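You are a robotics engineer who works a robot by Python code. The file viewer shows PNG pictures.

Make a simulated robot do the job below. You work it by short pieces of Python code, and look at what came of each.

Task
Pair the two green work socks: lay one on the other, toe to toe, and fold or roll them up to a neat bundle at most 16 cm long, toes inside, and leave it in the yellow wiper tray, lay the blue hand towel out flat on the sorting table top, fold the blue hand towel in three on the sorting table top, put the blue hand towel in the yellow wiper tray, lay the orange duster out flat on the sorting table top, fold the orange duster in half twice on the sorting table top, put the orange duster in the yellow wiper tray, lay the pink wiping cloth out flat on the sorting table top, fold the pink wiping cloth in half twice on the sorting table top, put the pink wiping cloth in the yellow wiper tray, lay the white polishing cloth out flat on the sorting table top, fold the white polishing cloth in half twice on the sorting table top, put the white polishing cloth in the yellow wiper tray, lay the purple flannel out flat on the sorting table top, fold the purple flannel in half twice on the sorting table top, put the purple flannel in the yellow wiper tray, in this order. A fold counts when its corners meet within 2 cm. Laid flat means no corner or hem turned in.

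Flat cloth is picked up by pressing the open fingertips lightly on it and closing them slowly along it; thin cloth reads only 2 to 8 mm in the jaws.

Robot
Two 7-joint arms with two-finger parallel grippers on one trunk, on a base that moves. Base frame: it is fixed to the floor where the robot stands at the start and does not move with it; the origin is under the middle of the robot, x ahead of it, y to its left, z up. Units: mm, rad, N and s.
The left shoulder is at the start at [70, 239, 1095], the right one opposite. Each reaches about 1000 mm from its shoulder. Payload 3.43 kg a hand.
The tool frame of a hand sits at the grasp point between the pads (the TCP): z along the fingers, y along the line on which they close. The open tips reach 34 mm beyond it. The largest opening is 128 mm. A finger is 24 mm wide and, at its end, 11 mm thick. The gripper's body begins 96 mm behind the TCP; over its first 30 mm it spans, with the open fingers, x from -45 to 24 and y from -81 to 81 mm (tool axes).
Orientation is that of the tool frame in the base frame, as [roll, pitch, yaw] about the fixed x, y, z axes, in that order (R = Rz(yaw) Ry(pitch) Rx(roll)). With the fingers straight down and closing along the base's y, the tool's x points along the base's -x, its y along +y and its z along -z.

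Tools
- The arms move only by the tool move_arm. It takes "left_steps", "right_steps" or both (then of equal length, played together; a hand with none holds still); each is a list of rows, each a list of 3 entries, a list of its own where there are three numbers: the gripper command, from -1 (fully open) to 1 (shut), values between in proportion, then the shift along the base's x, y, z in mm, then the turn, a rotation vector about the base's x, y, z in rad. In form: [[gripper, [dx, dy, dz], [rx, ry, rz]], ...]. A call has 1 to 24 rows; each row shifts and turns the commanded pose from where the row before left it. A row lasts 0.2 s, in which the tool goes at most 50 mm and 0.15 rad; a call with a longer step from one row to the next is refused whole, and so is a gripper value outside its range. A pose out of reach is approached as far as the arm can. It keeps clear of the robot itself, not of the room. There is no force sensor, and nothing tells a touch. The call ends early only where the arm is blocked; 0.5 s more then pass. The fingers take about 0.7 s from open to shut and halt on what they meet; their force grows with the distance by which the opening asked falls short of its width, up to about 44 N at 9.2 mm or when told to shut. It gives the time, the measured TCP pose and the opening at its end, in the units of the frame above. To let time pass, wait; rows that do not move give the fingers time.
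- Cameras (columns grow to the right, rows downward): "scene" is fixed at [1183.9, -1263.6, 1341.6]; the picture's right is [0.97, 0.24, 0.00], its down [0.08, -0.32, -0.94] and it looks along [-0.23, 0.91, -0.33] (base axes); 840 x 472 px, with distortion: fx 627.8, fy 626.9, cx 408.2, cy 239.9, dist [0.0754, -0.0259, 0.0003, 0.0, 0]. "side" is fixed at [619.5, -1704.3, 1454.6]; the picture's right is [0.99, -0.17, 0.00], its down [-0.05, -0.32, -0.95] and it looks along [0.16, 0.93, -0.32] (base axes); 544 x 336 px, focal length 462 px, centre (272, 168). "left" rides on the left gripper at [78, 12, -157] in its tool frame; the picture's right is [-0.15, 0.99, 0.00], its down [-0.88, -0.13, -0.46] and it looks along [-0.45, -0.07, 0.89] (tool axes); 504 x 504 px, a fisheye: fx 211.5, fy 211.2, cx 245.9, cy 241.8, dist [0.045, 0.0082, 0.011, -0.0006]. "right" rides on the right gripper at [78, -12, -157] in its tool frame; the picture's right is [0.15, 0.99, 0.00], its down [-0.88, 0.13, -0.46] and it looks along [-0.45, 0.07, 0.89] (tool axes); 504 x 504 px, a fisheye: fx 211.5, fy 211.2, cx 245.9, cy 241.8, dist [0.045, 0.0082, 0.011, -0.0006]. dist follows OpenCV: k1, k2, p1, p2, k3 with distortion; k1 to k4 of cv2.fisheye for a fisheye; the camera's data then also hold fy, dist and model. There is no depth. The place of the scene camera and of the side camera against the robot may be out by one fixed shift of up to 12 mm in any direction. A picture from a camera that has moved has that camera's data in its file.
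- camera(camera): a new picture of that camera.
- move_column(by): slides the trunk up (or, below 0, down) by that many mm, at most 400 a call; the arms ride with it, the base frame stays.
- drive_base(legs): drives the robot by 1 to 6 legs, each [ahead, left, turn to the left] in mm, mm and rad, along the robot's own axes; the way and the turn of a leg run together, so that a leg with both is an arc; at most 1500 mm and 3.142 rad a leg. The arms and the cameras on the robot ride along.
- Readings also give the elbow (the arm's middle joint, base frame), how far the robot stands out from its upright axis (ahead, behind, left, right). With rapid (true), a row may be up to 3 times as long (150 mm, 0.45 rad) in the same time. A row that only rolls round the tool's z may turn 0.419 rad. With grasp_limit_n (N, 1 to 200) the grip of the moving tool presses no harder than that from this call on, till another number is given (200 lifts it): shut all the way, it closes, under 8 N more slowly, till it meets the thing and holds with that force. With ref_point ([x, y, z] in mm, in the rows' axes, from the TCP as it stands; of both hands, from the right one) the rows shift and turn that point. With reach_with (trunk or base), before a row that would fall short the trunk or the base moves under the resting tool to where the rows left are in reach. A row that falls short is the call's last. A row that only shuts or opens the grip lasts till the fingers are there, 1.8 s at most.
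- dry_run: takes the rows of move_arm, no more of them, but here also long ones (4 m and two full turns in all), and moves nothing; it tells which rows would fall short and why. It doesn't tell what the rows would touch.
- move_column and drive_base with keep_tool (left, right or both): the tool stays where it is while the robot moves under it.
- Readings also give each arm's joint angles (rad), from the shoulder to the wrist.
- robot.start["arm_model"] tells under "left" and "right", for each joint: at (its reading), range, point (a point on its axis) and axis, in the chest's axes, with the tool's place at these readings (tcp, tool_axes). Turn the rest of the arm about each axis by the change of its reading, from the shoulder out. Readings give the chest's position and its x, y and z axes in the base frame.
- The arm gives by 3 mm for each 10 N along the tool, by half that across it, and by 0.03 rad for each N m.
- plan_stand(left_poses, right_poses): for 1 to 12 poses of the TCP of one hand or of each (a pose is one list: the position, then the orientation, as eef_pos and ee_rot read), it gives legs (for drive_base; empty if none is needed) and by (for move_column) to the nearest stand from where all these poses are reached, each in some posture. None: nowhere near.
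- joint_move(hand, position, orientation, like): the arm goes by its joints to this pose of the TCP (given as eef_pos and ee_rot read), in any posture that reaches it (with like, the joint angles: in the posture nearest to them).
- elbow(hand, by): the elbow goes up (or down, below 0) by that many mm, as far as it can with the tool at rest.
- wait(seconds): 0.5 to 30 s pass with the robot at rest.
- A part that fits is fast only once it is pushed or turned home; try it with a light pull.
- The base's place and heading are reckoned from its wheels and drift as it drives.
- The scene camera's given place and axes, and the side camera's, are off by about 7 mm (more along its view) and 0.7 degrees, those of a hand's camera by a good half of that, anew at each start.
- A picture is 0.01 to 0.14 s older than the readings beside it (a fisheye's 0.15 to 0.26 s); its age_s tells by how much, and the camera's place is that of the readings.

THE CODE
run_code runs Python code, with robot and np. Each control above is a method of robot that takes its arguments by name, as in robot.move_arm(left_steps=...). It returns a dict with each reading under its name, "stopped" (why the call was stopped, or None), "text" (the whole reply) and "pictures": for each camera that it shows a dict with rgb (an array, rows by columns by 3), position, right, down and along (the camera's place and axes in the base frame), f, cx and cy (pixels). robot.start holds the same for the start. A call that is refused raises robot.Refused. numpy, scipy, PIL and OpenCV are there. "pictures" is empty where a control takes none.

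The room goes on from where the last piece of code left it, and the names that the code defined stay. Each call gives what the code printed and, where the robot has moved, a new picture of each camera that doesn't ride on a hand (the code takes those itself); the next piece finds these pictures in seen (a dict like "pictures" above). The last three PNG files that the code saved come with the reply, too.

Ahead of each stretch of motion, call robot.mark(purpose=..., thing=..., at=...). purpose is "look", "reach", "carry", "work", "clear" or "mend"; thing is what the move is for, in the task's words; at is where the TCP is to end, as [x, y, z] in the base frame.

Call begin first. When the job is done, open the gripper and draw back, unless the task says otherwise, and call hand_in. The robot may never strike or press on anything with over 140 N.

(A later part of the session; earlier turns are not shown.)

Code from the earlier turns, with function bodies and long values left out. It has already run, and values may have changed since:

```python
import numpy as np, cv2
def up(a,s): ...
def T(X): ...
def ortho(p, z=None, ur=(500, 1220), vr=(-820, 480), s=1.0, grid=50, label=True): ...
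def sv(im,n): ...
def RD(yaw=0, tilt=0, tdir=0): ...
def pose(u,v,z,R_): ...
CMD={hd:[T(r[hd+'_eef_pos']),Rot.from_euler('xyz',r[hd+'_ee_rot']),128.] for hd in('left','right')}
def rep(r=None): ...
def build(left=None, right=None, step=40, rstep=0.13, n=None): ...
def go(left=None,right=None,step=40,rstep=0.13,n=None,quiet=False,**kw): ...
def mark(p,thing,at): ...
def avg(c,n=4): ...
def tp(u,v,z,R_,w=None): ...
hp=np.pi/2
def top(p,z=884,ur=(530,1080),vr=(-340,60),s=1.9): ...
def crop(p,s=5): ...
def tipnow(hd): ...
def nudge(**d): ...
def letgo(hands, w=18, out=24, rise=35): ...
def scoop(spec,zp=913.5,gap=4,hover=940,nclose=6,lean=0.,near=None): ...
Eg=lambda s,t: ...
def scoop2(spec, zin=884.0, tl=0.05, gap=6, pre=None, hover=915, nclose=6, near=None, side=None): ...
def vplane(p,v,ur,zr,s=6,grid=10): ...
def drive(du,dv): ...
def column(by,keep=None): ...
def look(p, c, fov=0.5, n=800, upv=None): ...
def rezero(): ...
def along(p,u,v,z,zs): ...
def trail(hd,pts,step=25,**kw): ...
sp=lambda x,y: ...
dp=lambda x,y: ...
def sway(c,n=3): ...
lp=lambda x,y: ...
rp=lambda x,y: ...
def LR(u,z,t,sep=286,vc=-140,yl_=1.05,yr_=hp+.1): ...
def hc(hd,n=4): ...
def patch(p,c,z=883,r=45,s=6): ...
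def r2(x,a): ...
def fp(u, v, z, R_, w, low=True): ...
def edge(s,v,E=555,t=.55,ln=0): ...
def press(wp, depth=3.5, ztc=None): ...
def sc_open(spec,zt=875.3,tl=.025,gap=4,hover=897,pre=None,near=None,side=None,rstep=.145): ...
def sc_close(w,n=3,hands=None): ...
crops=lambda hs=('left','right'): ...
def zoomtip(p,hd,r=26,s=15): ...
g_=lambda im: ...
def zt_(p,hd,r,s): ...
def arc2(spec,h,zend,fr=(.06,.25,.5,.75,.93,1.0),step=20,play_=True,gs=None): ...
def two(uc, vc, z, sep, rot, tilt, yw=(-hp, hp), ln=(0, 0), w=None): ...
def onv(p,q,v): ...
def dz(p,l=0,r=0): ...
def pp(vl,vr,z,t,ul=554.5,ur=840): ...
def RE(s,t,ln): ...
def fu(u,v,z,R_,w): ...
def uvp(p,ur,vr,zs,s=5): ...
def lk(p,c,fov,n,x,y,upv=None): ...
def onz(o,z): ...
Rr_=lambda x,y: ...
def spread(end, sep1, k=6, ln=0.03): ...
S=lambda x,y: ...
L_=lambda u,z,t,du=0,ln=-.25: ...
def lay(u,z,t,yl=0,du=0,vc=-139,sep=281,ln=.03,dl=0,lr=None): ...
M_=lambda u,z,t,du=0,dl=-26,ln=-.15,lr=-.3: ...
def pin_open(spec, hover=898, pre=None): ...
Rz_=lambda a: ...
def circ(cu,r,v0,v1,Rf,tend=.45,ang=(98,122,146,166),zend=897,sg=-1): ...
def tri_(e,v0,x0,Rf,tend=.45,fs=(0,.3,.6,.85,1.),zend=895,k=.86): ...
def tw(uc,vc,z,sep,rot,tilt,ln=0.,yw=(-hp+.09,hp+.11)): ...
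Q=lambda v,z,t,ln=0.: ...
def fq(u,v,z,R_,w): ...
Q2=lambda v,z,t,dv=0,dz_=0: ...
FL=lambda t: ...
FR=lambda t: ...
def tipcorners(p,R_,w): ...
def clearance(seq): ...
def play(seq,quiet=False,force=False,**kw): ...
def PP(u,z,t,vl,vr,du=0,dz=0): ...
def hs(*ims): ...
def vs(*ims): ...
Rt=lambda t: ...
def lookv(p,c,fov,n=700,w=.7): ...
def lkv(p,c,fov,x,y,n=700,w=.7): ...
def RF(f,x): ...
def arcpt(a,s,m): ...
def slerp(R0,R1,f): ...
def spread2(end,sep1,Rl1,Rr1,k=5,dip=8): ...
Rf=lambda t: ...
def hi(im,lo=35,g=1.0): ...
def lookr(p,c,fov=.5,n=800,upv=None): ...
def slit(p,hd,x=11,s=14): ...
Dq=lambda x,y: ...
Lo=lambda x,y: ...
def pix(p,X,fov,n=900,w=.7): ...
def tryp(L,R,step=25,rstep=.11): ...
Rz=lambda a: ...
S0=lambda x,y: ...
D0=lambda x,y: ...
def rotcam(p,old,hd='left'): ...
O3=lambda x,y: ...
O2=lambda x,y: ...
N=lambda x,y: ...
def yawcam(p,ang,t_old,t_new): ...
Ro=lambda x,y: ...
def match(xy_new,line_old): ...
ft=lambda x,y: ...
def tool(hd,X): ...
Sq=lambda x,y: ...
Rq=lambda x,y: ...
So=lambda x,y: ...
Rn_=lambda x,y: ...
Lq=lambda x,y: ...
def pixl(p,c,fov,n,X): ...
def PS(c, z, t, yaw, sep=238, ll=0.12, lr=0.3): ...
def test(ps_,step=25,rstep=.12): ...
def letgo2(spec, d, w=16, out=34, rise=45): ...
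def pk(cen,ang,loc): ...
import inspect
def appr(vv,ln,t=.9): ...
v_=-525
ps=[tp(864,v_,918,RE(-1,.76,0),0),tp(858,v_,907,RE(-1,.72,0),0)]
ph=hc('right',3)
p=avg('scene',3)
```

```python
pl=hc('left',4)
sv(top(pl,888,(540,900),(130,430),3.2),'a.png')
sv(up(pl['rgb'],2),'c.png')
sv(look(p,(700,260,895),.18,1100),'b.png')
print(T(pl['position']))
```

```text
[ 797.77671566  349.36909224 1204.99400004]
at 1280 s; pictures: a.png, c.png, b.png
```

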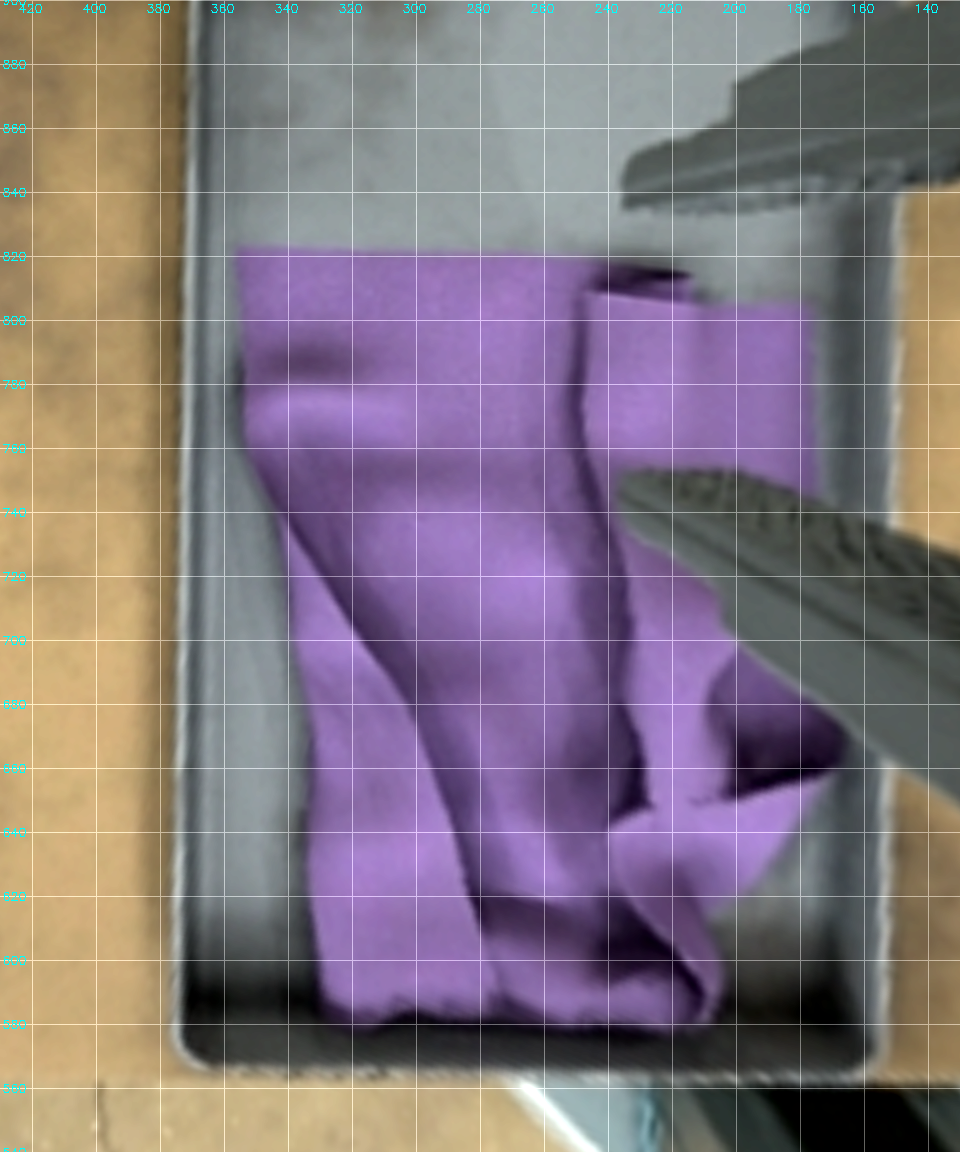

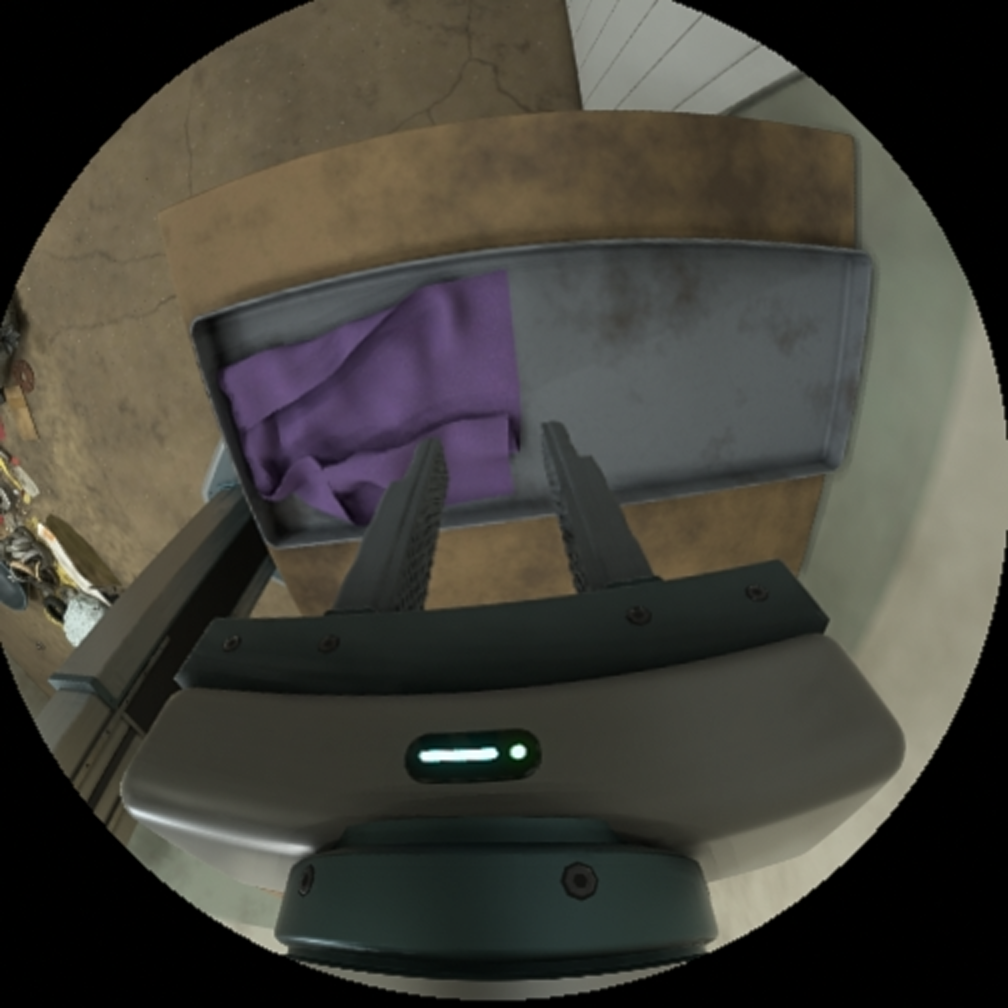

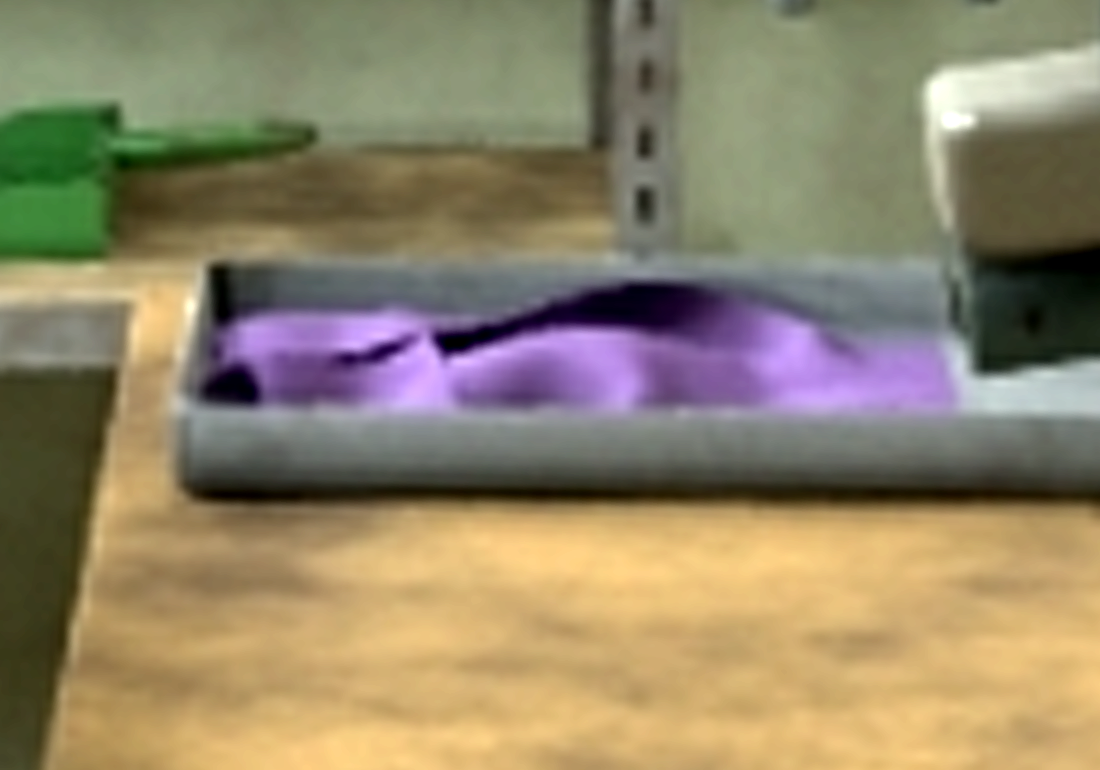

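```python
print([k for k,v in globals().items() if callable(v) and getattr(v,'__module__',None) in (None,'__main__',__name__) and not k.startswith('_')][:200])
print(CMD.keys(), CMD['left'])
import dis
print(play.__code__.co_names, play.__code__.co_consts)
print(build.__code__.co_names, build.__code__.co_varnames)
sv(ortho(pl,z=60,ur=(-400,700),vr=(-500,900),s=.7,grid=100),'a.png')
```

```text
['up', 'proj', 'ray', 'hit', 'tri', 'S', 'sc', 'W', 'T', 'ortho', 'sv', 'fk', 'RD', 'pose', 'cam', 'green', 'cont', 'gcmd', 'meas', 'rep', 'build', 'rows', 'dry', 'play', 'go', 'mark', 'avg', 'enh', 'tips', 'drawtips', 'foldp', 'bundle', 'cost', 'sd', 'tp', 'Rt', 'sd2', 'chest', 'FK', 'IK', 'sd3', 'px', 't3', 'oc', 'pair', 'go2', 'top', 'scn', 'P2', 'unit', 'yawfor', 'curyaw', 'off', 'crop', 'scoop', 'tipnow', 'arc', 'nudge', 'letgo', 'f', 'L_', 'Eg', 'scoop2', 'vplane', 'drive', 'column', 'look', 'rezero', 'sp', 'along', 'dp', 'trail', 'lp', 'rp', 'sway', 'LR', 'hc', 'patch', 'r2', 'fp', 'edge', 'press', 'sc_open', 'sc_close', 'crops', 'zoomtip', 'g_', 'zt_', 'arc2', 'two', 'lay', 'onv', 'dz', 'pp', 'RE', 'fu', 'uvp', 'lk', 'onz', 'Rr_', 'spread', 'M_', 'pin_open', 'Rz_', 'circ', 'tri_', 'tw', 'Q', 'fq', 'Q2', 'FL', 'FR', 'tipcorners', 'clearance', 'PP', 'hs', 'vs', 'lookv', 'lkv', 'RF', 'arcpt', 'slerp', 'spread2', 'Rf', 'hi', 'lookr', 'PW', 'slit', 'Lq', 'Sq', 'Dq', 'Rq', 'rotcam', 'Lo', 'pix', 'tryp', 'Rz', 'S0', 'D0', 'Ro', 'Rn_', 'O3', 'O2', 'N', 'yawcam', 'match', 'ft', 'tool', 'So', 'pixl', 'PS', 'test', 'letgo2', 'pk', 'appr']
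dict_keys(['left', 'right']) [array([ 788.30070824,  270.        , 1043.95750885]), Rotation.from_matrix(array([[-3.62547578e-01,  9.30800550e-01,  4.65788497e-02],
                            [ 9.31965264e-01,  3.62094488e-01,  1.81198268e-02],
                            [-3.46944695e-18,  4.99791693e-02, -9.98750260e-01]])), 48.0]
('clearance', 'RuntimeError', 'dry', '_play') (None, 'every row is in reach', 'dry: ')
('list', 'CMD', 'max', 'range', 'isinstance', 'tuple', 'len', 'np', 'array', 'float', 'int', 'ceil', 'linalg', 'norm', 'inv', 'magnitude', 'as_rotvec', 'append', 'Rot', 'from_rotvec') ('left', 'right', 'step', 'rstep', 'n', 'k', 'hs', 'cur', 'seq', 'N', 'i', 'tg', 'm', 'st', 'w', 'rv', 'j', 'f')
at 1280 s; pictures: a.png
```

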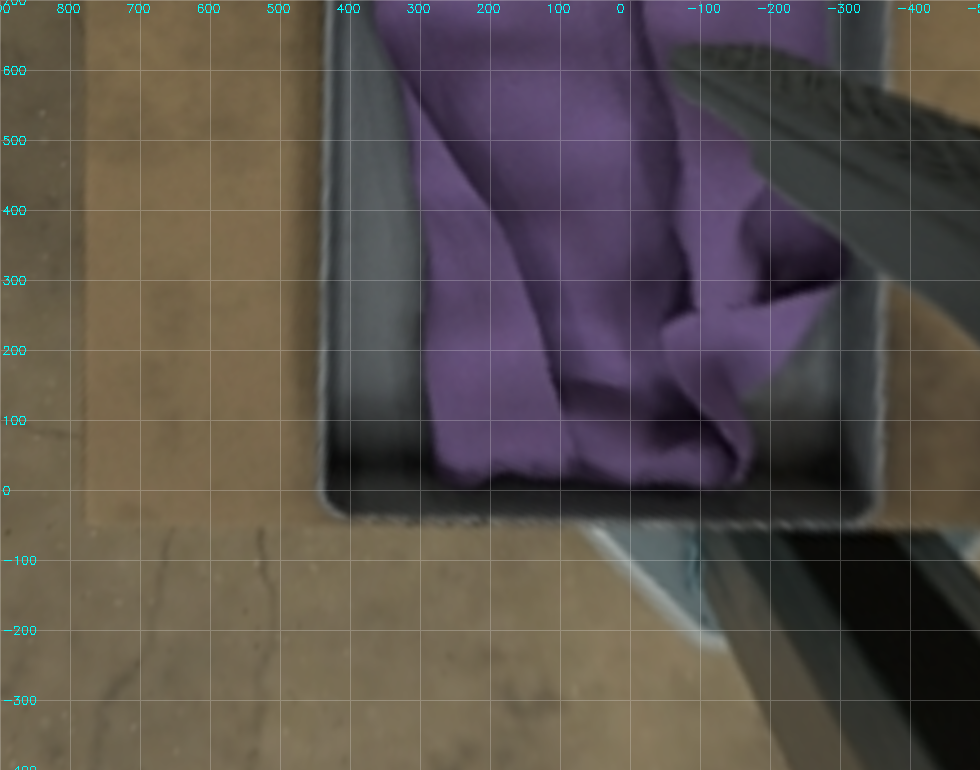

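```python
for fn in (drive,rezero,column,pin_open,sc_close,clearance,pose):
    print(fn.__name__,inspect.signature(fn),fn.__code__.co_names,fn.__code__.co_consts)
dis.dis(drive)
dis.dis(rezero)
print(tp(771,193,883,RD(hp,0,0),48))
```

```text
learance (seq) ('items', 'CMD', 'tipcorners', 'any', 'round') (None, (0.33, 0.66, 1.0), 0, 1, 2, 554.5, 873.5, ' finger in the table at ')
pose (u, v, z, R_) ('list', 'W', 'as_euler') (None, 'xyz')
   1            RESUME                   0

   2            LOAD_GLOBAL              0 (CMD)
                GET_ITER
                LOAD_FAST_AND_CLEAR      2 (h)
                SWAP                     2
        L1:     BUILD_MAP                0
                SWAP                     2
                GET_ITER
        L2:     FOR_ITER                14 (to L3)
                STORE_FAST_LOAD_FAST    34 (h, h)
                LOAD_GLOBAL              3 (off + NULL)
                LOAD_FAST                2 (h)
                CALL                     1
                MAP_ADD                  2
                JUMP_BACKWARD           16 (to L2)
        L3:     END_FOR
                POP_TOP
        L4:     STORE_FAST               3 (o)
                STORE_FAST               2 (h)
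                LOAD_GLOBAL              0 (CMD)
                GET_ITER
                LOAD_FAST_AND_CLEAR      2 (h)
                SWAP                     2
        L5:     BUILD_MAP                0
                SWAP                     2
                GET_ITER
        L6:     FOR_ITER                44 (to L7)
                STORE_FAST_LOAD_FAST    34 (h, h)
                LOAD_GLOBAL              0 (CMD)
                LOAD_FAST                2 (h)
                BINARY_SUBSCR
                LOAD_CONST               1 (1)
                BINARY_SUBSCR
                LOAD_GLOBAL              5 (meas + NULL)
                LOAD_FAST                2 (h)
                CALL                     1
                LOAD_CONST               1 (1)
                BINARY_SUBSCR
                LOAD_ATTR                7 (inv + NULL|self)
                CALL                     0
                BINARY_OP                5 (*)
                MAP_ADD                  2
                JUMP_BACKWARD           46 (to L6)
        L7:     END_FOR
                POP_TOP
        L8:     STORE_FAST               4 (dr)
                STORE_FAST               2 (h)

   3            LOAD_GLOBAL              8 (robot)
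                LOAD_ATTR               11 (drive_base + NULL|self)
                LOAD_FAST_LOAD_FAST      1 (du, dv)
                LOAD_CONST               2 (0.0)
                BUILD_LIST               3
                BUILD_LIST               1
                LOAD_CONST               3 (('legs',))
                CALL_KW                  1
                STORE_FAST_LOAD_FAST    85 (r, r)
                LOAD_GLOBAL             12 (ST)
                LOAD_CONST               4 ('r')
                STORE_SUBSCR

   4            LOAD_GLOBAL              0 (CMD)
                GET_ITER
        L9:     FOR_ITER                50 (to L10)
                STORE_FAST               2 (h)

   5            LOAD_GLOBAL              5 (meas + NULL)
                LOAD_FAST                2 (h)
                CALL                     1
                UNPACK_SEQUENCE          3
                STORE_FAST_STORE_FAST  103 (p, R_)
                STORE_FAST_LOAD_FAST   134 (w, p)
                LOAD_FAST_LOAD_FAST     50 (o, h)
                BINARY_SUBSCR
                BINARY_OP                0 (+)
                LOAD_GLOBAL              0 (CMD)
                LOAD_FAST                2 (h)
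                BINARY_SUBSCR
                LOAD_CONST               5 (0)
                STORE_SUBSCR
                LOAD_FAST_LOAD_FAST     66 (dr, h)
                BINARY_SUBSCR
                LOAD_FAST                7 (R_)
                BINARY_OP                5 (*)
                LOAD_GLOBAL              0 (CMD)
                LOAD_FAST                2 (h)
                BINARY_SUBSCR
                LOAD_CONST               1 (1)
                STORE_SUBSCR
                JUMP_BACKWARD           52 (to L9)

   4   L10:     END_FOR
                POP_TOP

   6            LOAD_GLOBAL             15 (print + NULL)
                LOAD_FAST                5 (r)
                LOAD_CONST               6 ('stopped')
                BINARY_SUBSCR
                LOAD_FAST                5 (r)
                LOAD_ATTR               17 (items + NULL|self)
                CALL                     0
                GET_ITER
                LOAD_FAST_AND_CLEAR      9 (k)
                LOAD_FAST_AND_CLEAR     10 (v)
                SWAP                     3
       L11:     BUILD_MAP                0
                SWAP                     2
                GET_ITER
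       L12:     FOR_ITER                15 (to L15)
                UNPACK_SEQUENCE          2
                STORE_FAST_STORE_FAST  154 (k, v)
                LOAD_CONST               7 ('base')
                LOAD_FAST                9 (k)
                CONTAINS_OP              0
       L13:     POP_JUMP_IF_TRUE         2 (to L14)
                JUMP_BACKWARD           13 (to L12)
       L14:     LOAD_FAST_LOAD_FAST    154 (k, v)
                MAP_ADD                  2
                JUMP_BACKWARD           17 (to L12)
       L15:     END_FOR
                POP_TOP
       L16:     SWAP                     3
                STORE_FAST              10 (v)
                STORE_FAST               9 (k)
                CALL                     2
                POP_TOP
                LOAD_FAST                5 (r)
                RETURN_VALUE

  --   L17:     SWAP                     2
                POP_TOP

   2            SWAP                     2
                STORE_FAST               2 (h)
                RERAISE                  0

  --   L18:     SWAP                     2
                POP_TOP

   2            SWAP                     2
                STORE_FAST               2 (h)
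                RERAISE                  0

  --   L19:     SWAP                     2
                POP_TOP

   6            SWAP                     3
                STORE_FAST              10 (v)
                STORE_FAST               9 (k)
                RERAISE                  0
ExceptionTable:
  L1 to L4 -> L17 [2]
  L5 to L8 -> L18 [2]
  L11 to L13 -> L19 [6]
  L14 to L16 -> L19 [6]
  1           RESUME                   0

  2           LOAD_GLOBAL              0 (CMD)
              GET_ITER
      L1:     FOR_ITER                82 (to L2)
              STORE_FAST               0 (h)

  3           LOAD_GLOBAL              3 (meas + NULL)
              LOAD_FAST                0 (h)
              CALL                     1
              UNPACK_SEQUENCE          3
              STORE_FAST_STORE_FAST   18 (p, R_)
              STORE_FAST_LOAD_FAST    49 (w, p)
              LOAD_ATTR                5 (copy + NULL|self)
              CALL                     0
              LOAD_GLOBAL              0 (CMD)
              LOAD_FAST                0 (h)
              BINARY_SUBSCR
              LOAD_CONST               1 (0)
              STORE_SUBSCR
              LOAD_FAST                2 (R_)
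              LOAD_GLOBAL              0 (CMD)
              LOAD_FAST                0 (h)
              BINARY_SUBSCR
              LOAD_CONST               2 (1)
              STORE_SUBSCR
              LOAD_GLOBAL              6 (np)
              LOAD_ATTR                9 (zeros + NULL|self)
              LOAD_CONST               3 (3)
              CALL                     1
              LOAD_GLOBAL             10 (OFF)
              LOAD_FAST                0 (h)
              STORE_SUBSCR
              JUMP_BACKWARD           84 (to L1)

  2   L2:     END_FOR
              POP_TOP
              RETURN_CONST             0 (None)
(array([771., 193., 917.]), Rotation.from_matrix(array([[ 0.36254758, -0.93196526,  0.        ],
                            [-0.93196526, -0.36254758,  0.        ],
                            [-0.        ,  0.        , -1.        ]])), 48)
at 1280 s; pictures: none, as the robot has not moved
```

```python
CMD['left'][0]=CMD['left'][0]+np.array([4.5,0,4.8])
mark('reach','purple flannel',(771,193,917))
go(right=[tp(810,-470,995,RD(hp,0,0),30),tp(800,-420,1000,RD(hp,0,0),48)],step=30,quiet=True)
r=drive(0,110)
rep()
ph=hc('right',3); pl=hc('left',3)
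sv(look(ph,(900,-490,905),.6,1000),'a.png')
sv(top(pl,886,(540,900),(130,430),3.2),'b.png')
print(tipnow('left'),tipnow('right'))
```

```text
None {}
left [ 794.4  377.9 1048.1] err [ 0.8  1.2 -1. ] rot 0.007 w 47.4 q [1.15, 1.06, -1.39, 1.76, 1.31, -1.39, -0.87]
right [ 802.3 -312.7 1035.2] err [ 1.5 -0.9 -0.8] rot 0.008 w 48.0 q [0.94, 0.77, -1.07, 1.76, 1.14, -1.68, -0.72]
t 1283.9 stopped None chest z 1431.9
[ 795.23131323  376.7616741  1015.10006793] [ 800.80689555 -311.65023184 1002.00044199]
at 1284 s; pictures: scene, side, a.png, b.png
```

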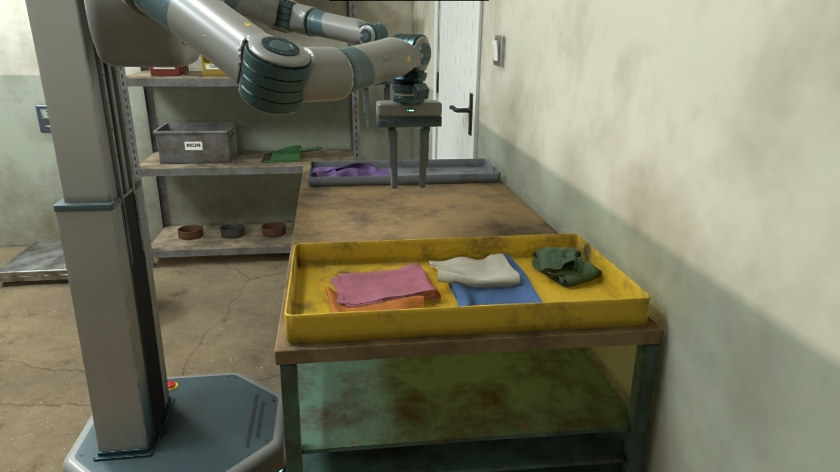

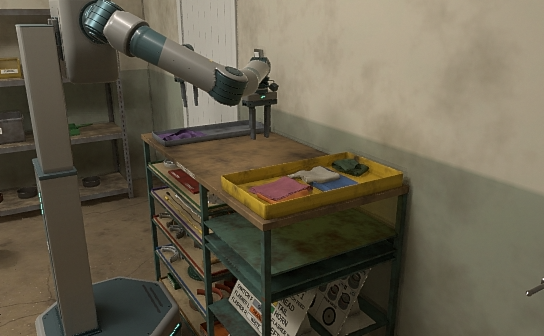

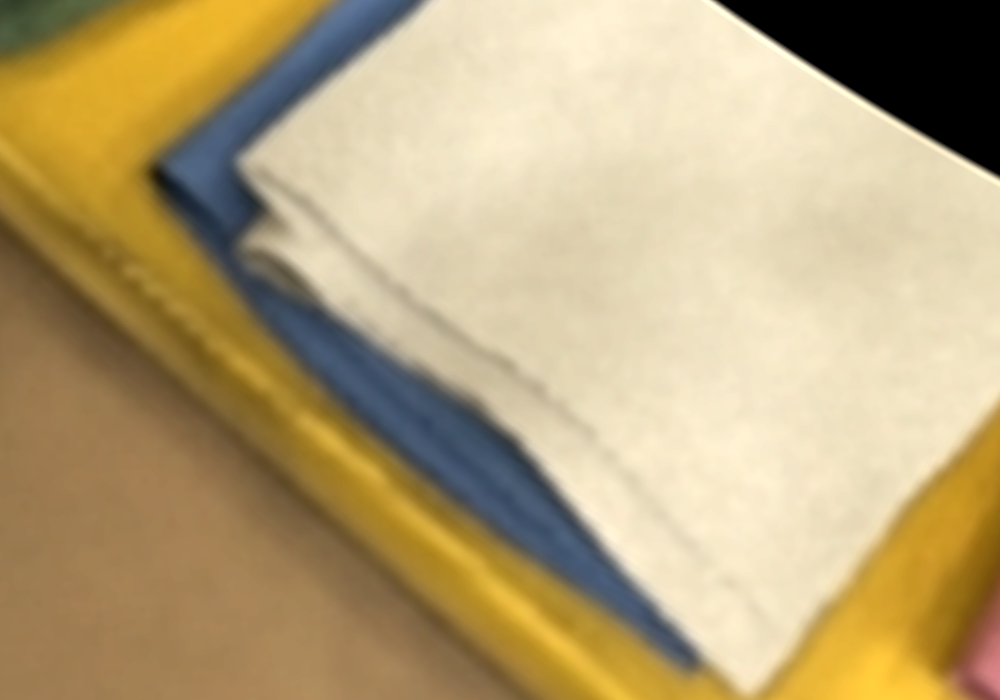

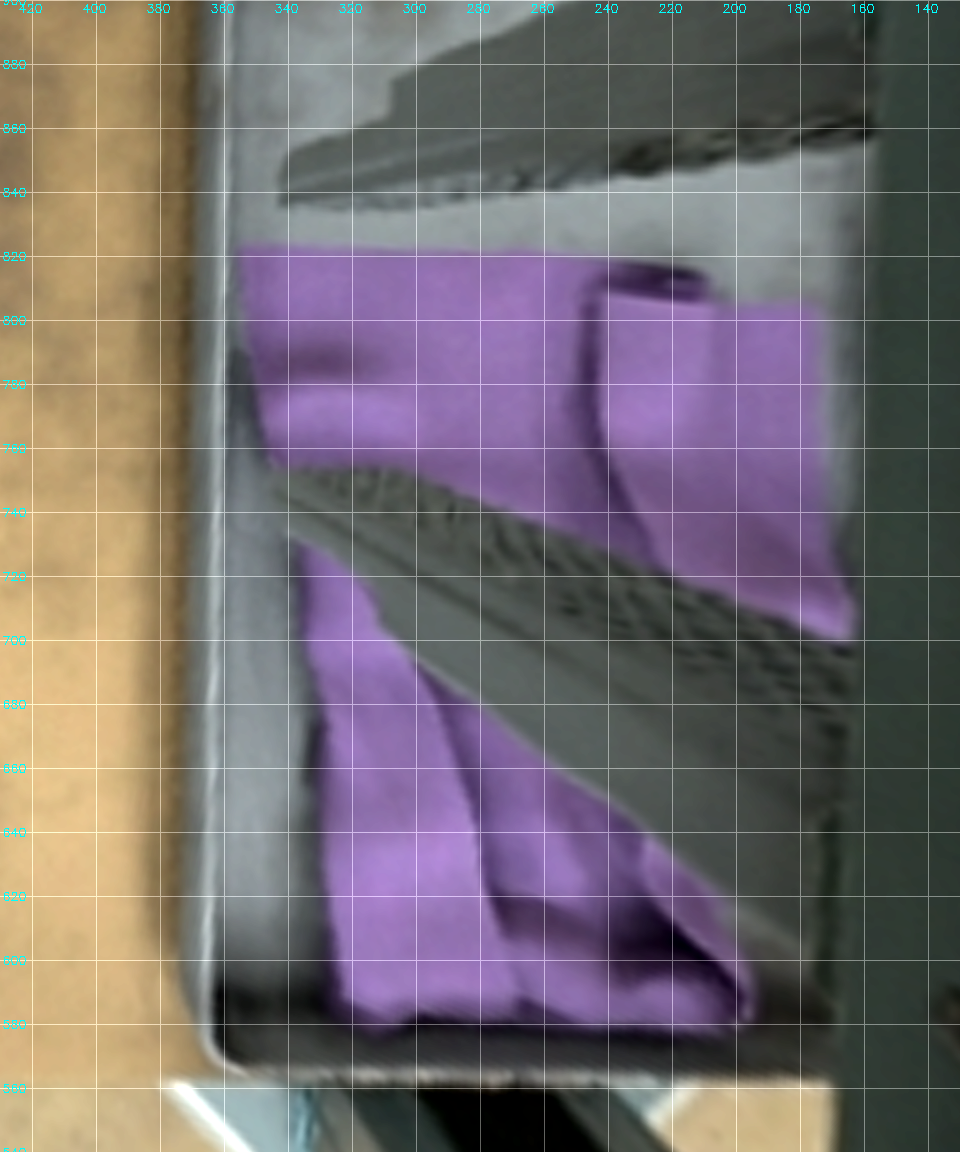

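```python
c0=(900,-490,905)
for nm,(x,y),zs in (('top',(240,158),(902,908,912)),('low',(238,245),(896,900,904)),('low2',(272,212),(896,900,904)),('towel',(152,170),(890,895))):
    print(nm,[np.round(onz(lk(ph,c0,.6,1000,x,y),z),0) for z in zs])
phw=ph
sv(top(ph,902,(800,1020),(-600,-440),5),'a.png')
sv(look(ph,(950,-480,903),.25,900),'b.png')
```

```text
top [array([ 968., -487.,  902.]), array([ 964., -485.,  908.]), array([ 962., -484.,  912.])]
low [array([ 957., -475.,  896.]), array([ 955., -474.,  900.]), array([ 953., -473.,  904.])]
low2 [array([ 957., -485.,  896.]), array([ 955., -484.,  900.]), array([ 953., -482.,  904.])]
towel [array([ 985., -477.,  890.]), array([ 983., -476.,  895.])]
at 1284 s; pictures: a.png, b.png
```

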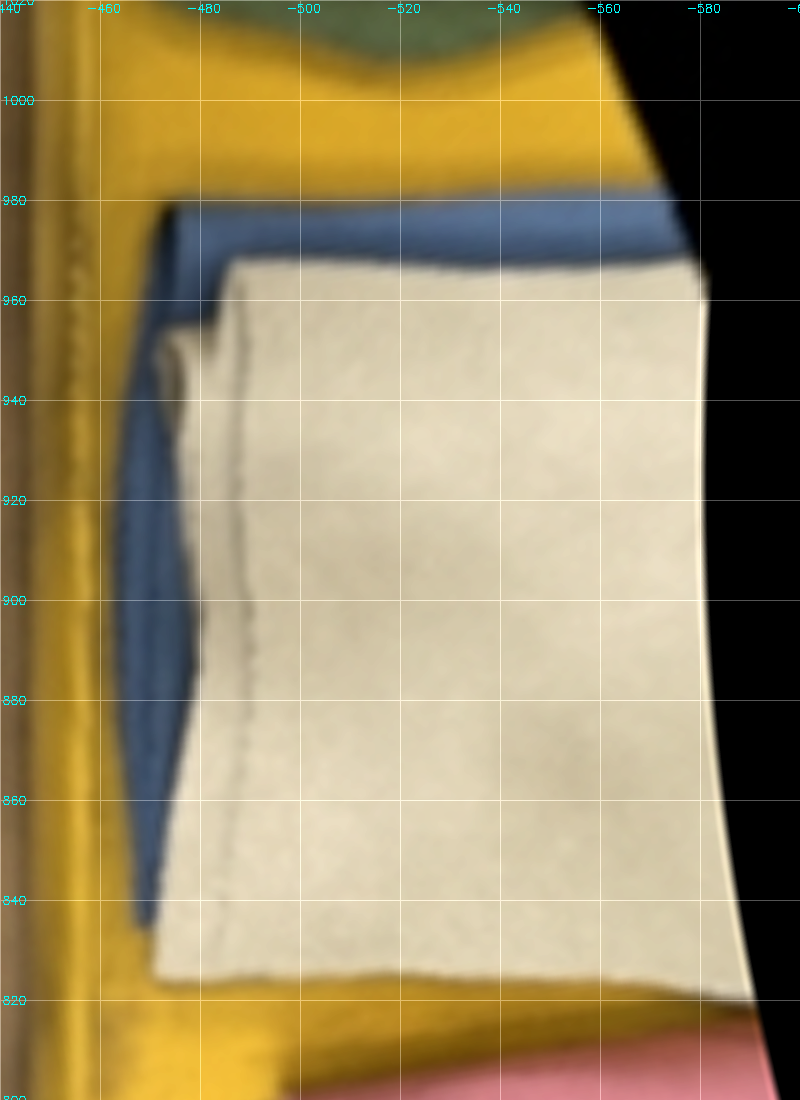

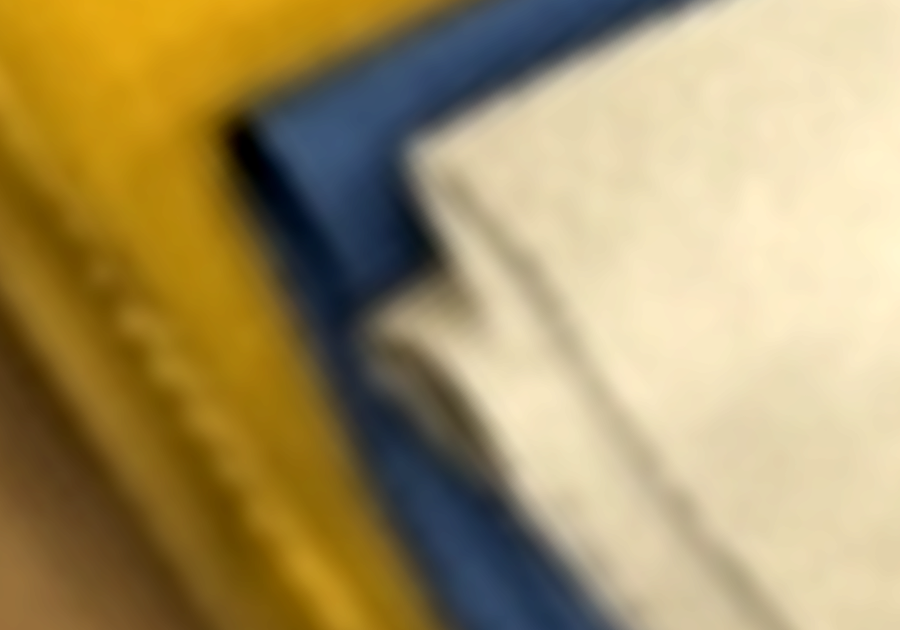

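```python
RL=RD(-hp,0,0); RR=RD(hp,0,0)
mark('reach','purple flannel',(766,192,917))
L=[tp(793,365,1005,RL,46),tp(790,345,975,RL,44),tp(787,336,922,RL,44)]
R=[tp(785,-20,1000,RR,48),tp(768,165,975,RR,48),tp(766,192,922,RR,48)]
if tryp(L,R):
    go(left=L,right=R,step=40)
pl=hc('left',3); ph=hc('right',3)
sv(hs([top(pl,886,(700,880),(270,400),5),top(ph,886,(700,880),(130,260),5)]),'a.png')
```

```text
None every row is in reach
left [787.8 337.7 954. ] err [ 0.8  1.7 -2. ] rot 0.011 w 44.7 q [1.03, 0.93, -1.43, 1.66, 1.23, -1.31, -0.82]
right [768.2 192.6 954.2] err [ 2.2  0.6 -1.8] rot 0.007 w 48.0 q [0.99, -0.3, -1.36, 0.97, 0.9, -1.55, -0.36]
t 1287.7 stopped None chest z 1432.3
Traceback (most recent call last):
  File "code417", line 8, in <module>
    sv(hs([top(pl,886,(700,880),(270,400),5),top(ph,886,(700,880),(130,260),5)]),'a.png')
       ~~^^^^^^^^^^^^^^^^^^^^^^^^^^^^^^^^^^^^^^^^^^^^^^^^^^^^^^^^^^^^^^^^^^^^^^^
  File "code264", line 3, in hs
    h=max(i.shape[0] for i in ims); return np.hstack([np.pad(i,((0,h-i.shape[0]),(0,0),(0,0))) for i in ims])
  File "code264", line 3, in <genexpr>
    h=max(i.shape[0] for i in ims); return np.hstack([np.pad(i,((0,h-i.shape[0]),(0,0),(0,0))) for i in ims])
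          ^^^^^^^
AttributeError: 'list' object has no attribute 'shape'
at 1288 s; pictures: scene, side
```

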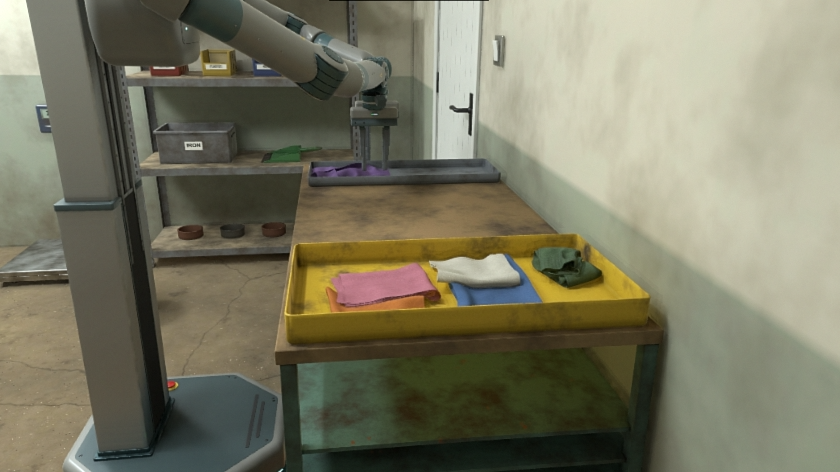

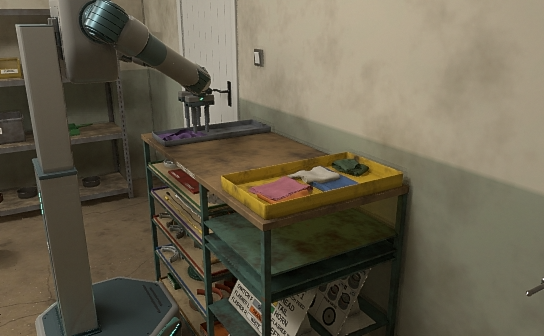

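```python
sv(hs(top(pl,886,(700,880),(260,400),5),top(ph,886,(700,880),(120,260),5)),'a.png')
sv(hs(top(pl,920,(700,880),(260,400),5),top(ph,920,(700,880),(120,260),5)),'b.png')
```

```text
at 1288 s; pictures: a.png, b.png
```

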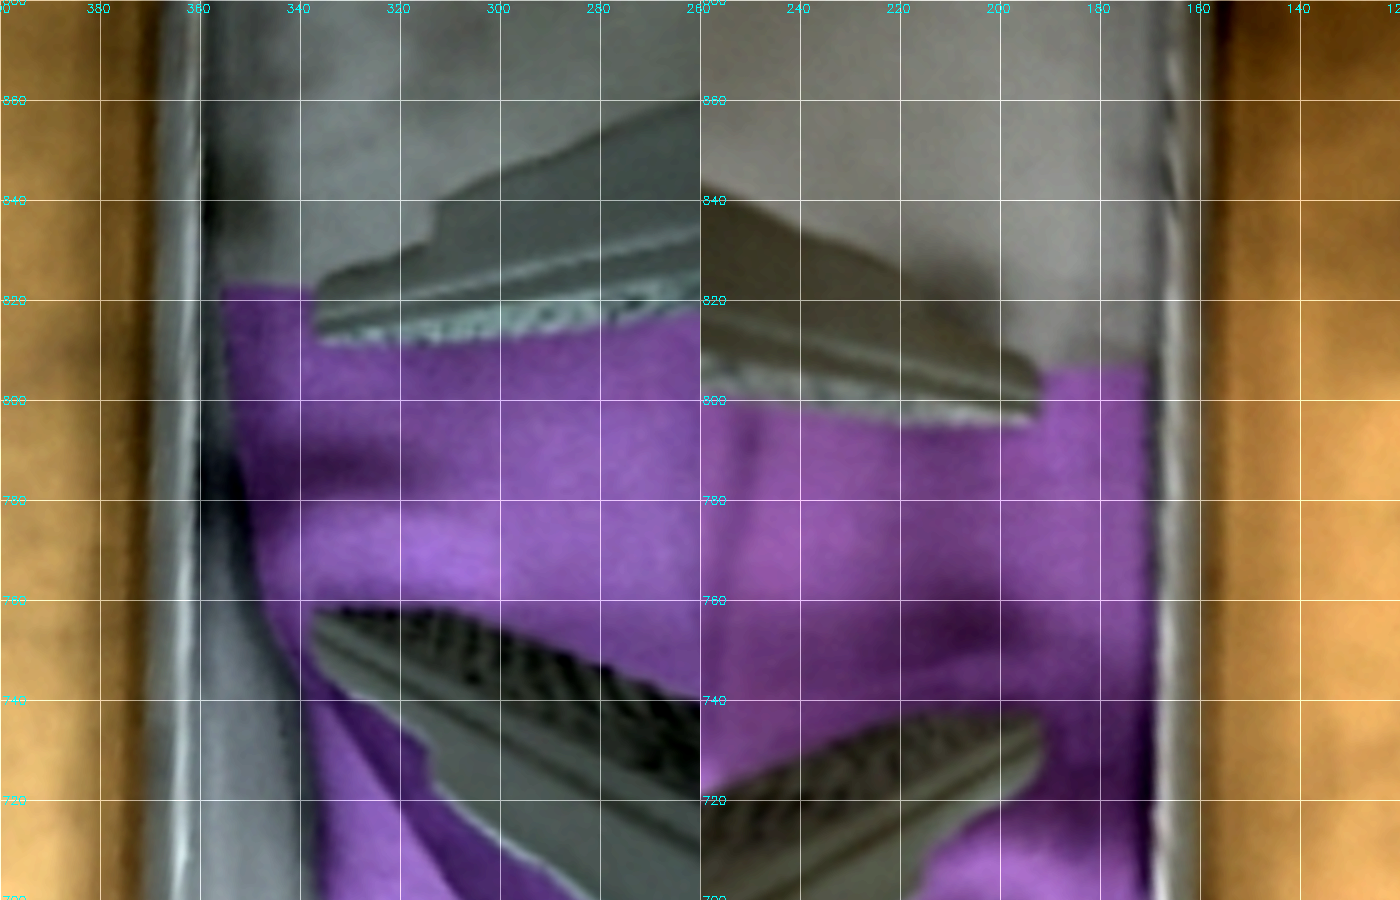

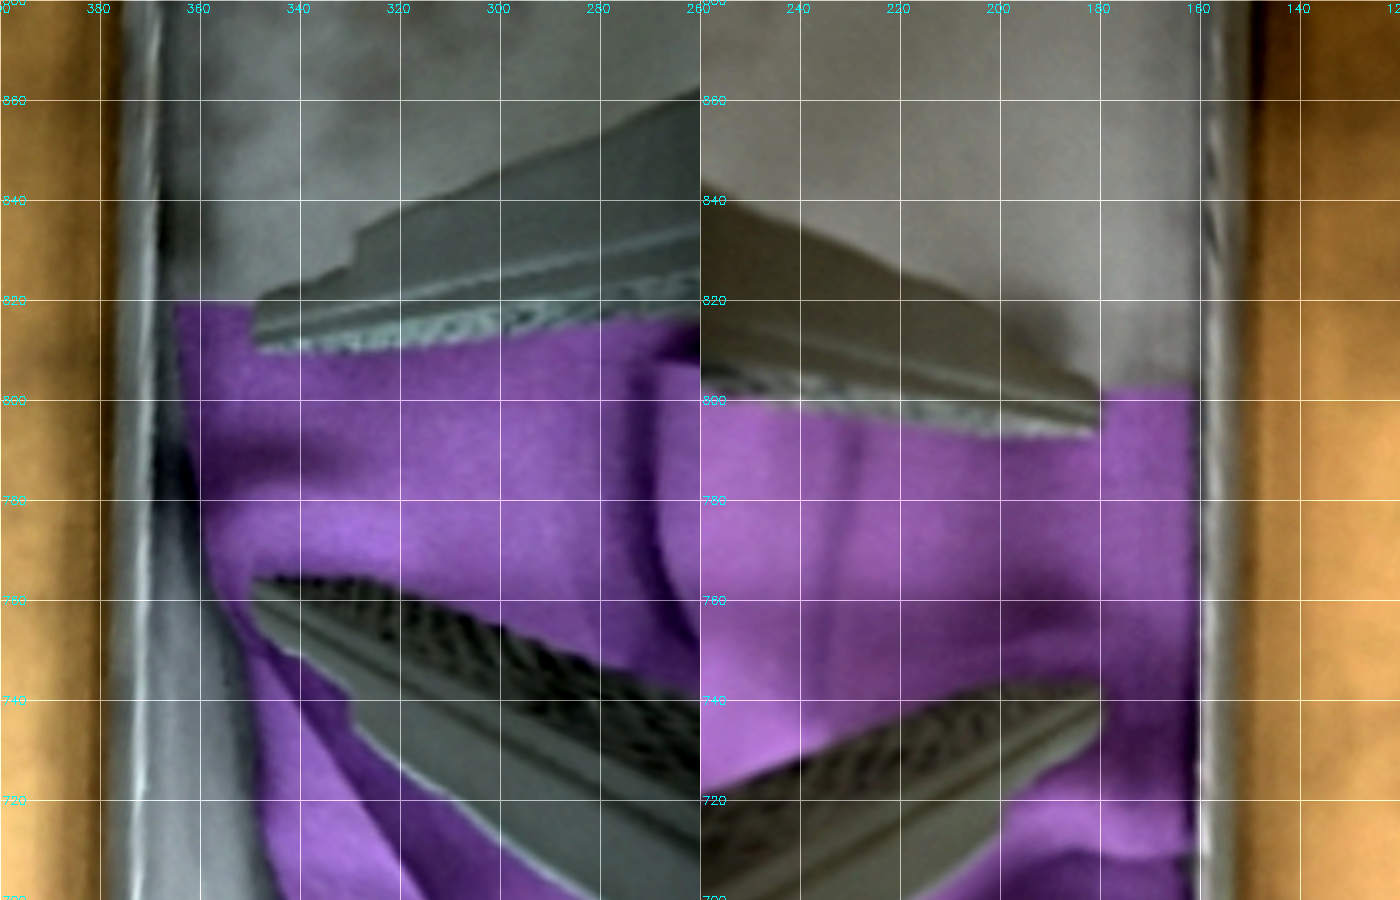

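```python
go(left=[tp(788,333,896,RL,44),tp(788,333,884,RL,44)],right=[tp(767,192,896,RR,48),tp(767,192,884,RR,48)],step=9)
pl=hc('left',2); ph=hc('right',2)
sv(hs(top(pl,886,(720,860),(270,390),5),top(ph,886,(720,860),(140,260),5)),'a.png')
```

```text
left [787.8 336.  919.6] err [-0.2  3.   1.6] rot 0.004 w 44.7 q [0.98, 0.9, -1.44, 1.59, 1.19, -1.25, -0.84]
right [768.6 193.6 919.4] err [1.6 1.6 1.4] rot 0.007 w 48.0 q [0.96, -0.32, -1.38, 0.87, 0.88, -1.48, -0.41]
t 1289.2 stopped None chest z 1432.6
at 1289 s; pictures: scene, side, a.png
```

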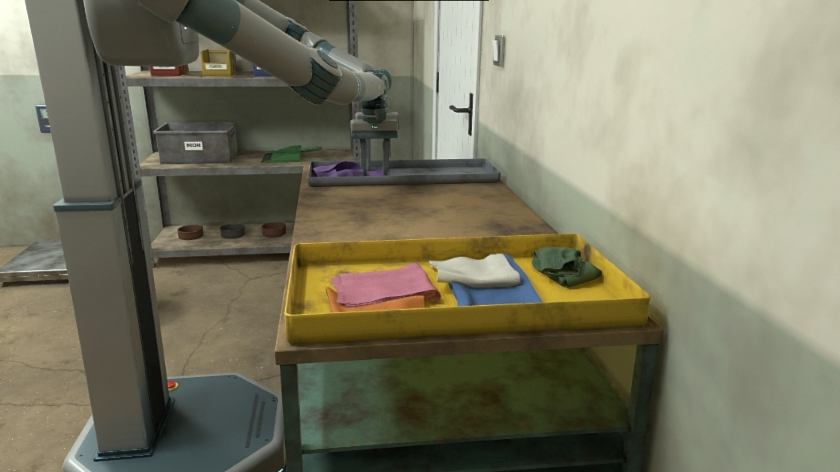

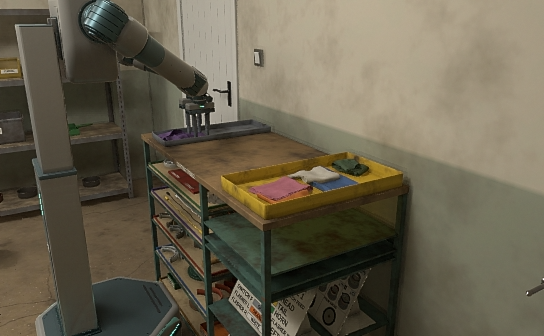

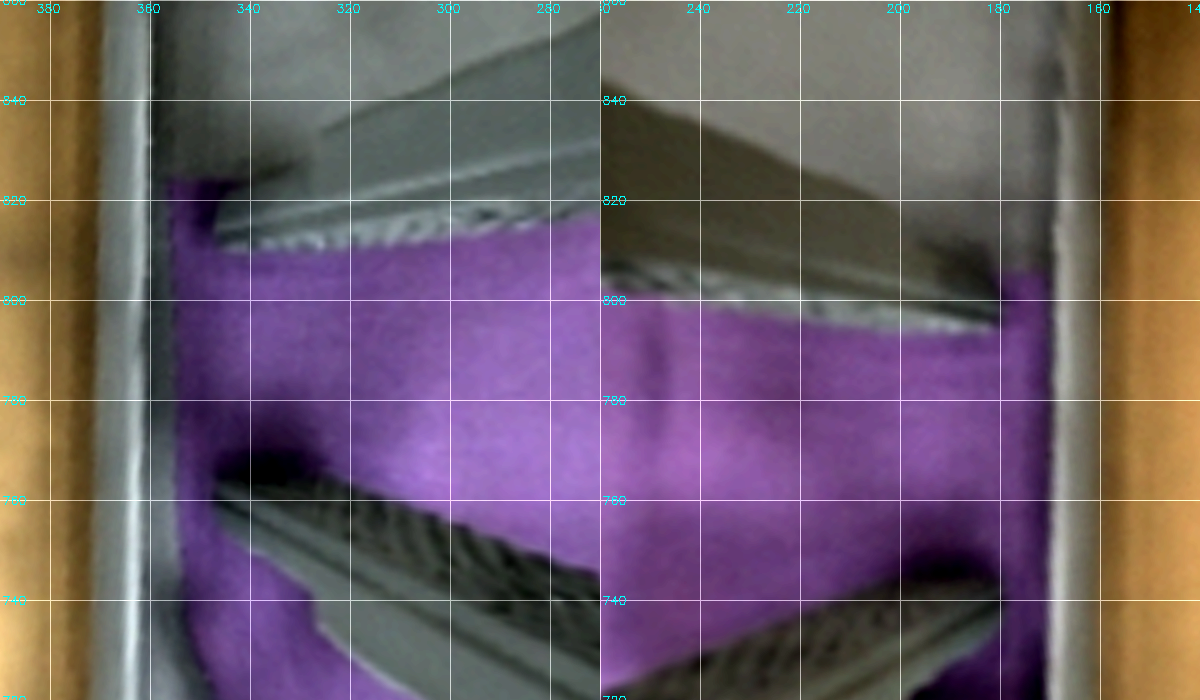

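```python
mark('reach','purple flannel',(767,192,917))
go(left=[tp(788,333,883,RL,24)],right=[tp(767,192,883,RR,26)],n=[4])
pl=hc('left',2); ph=hc('right',2)
sv(hs(top(pl,886,(720,860),(270,390),5),top(ph,886,(720,860),(140,260),5)),'a.png')
```

```text
left [788.1 335.5 919.6] err [0.1 2.5 2.6] rot 0.004 w 24.3 q [0.99, 0.9, -1.44, 1.59, 1.19, -1.25, -0.84]
right [768.5 193.6 919.3] err [1.5 1.6 2.3] rot 0.013 w 26.2 q [0.96, -0.32, -1.38, 0.87, 0.87, -1.48, -0.42]
t 1300.0 stopped None chest z 1432.3
at 1300 s; pictures: scene, side, a.png
```

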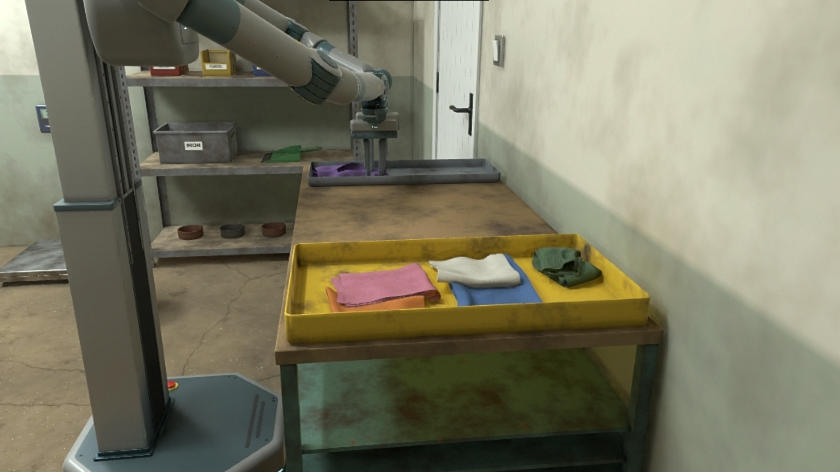

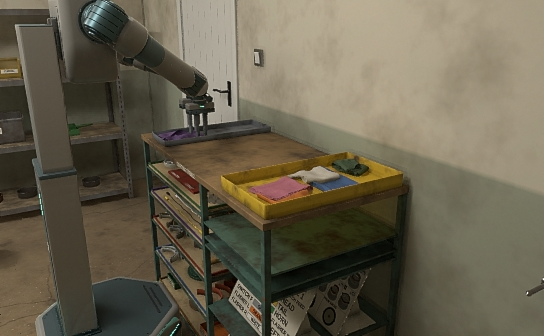

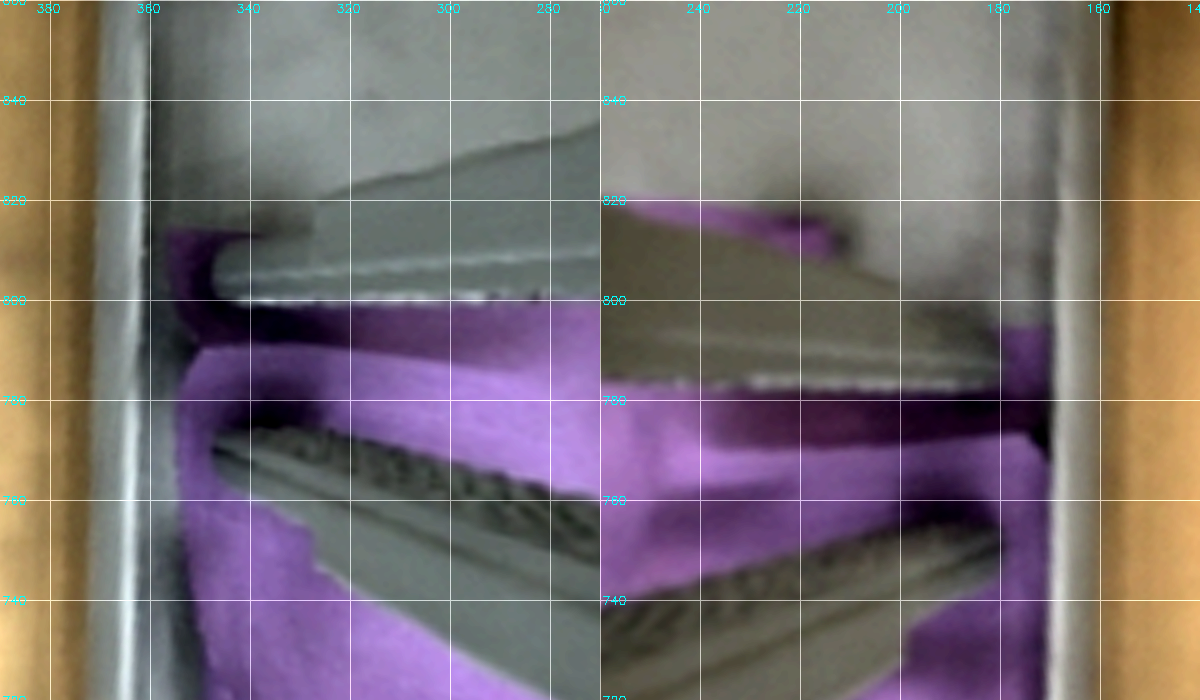

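```python
go(left=[tp(788,333,883.5,RL,0)],right=[tp(767,192,883.5,RR,0)],n=[5])
mark('carry','purple flannel',(820,-130,917))
go(left=[tp(785,334,910,RL,0),tp(762,335,1000,RL,0)],right=[tp(767,190,910,RR,0),tp(758,165,1000,RR,0)],step=22)
pl=hc('left',2); ph=hc('right',2); p=avg('scene',3)
sv(hs(up(pl['rgb'],2),up(ph['rgb'],2)),'a.png')
sv(look(p,(720,250,950),.22,900),'b.png')
```

```text
left [788.8 336.4 918.8] err [0.8 3.4 1.3] rot 0.005 w 1.8 q [0.98, 0.9, -1.44, 1.59, 1.19, -1.25, -0.84]
right [768.4 193.9 919.4] err [1.4 1.9 1.9] rot 0.013 w 2.0 q [0.96, -0.32, -1.38, 0.88, 0.87, -1.48, -0.41]
t 1311.0 stopped None chest z 1432.3
left [ 761.5  337.9 1032.7] err [-0.5  2.9 -1.3] rot 0.007 w 1.7 q [1.11, 1.03, -1.39, 1.86, 1.29, -1.43, -0.74]
right [ 757.5  167.6 1033.3] err [-0.5  2.6 -0.7] rot 0.010 w 2.0 q [1.06, -0.2, -1.31, 1.25, 0.97, -1.73, -0.25]
t 1313.0 stopped None chest z 1432.6
at 1313 s; pictures: scene, side, b.png
```

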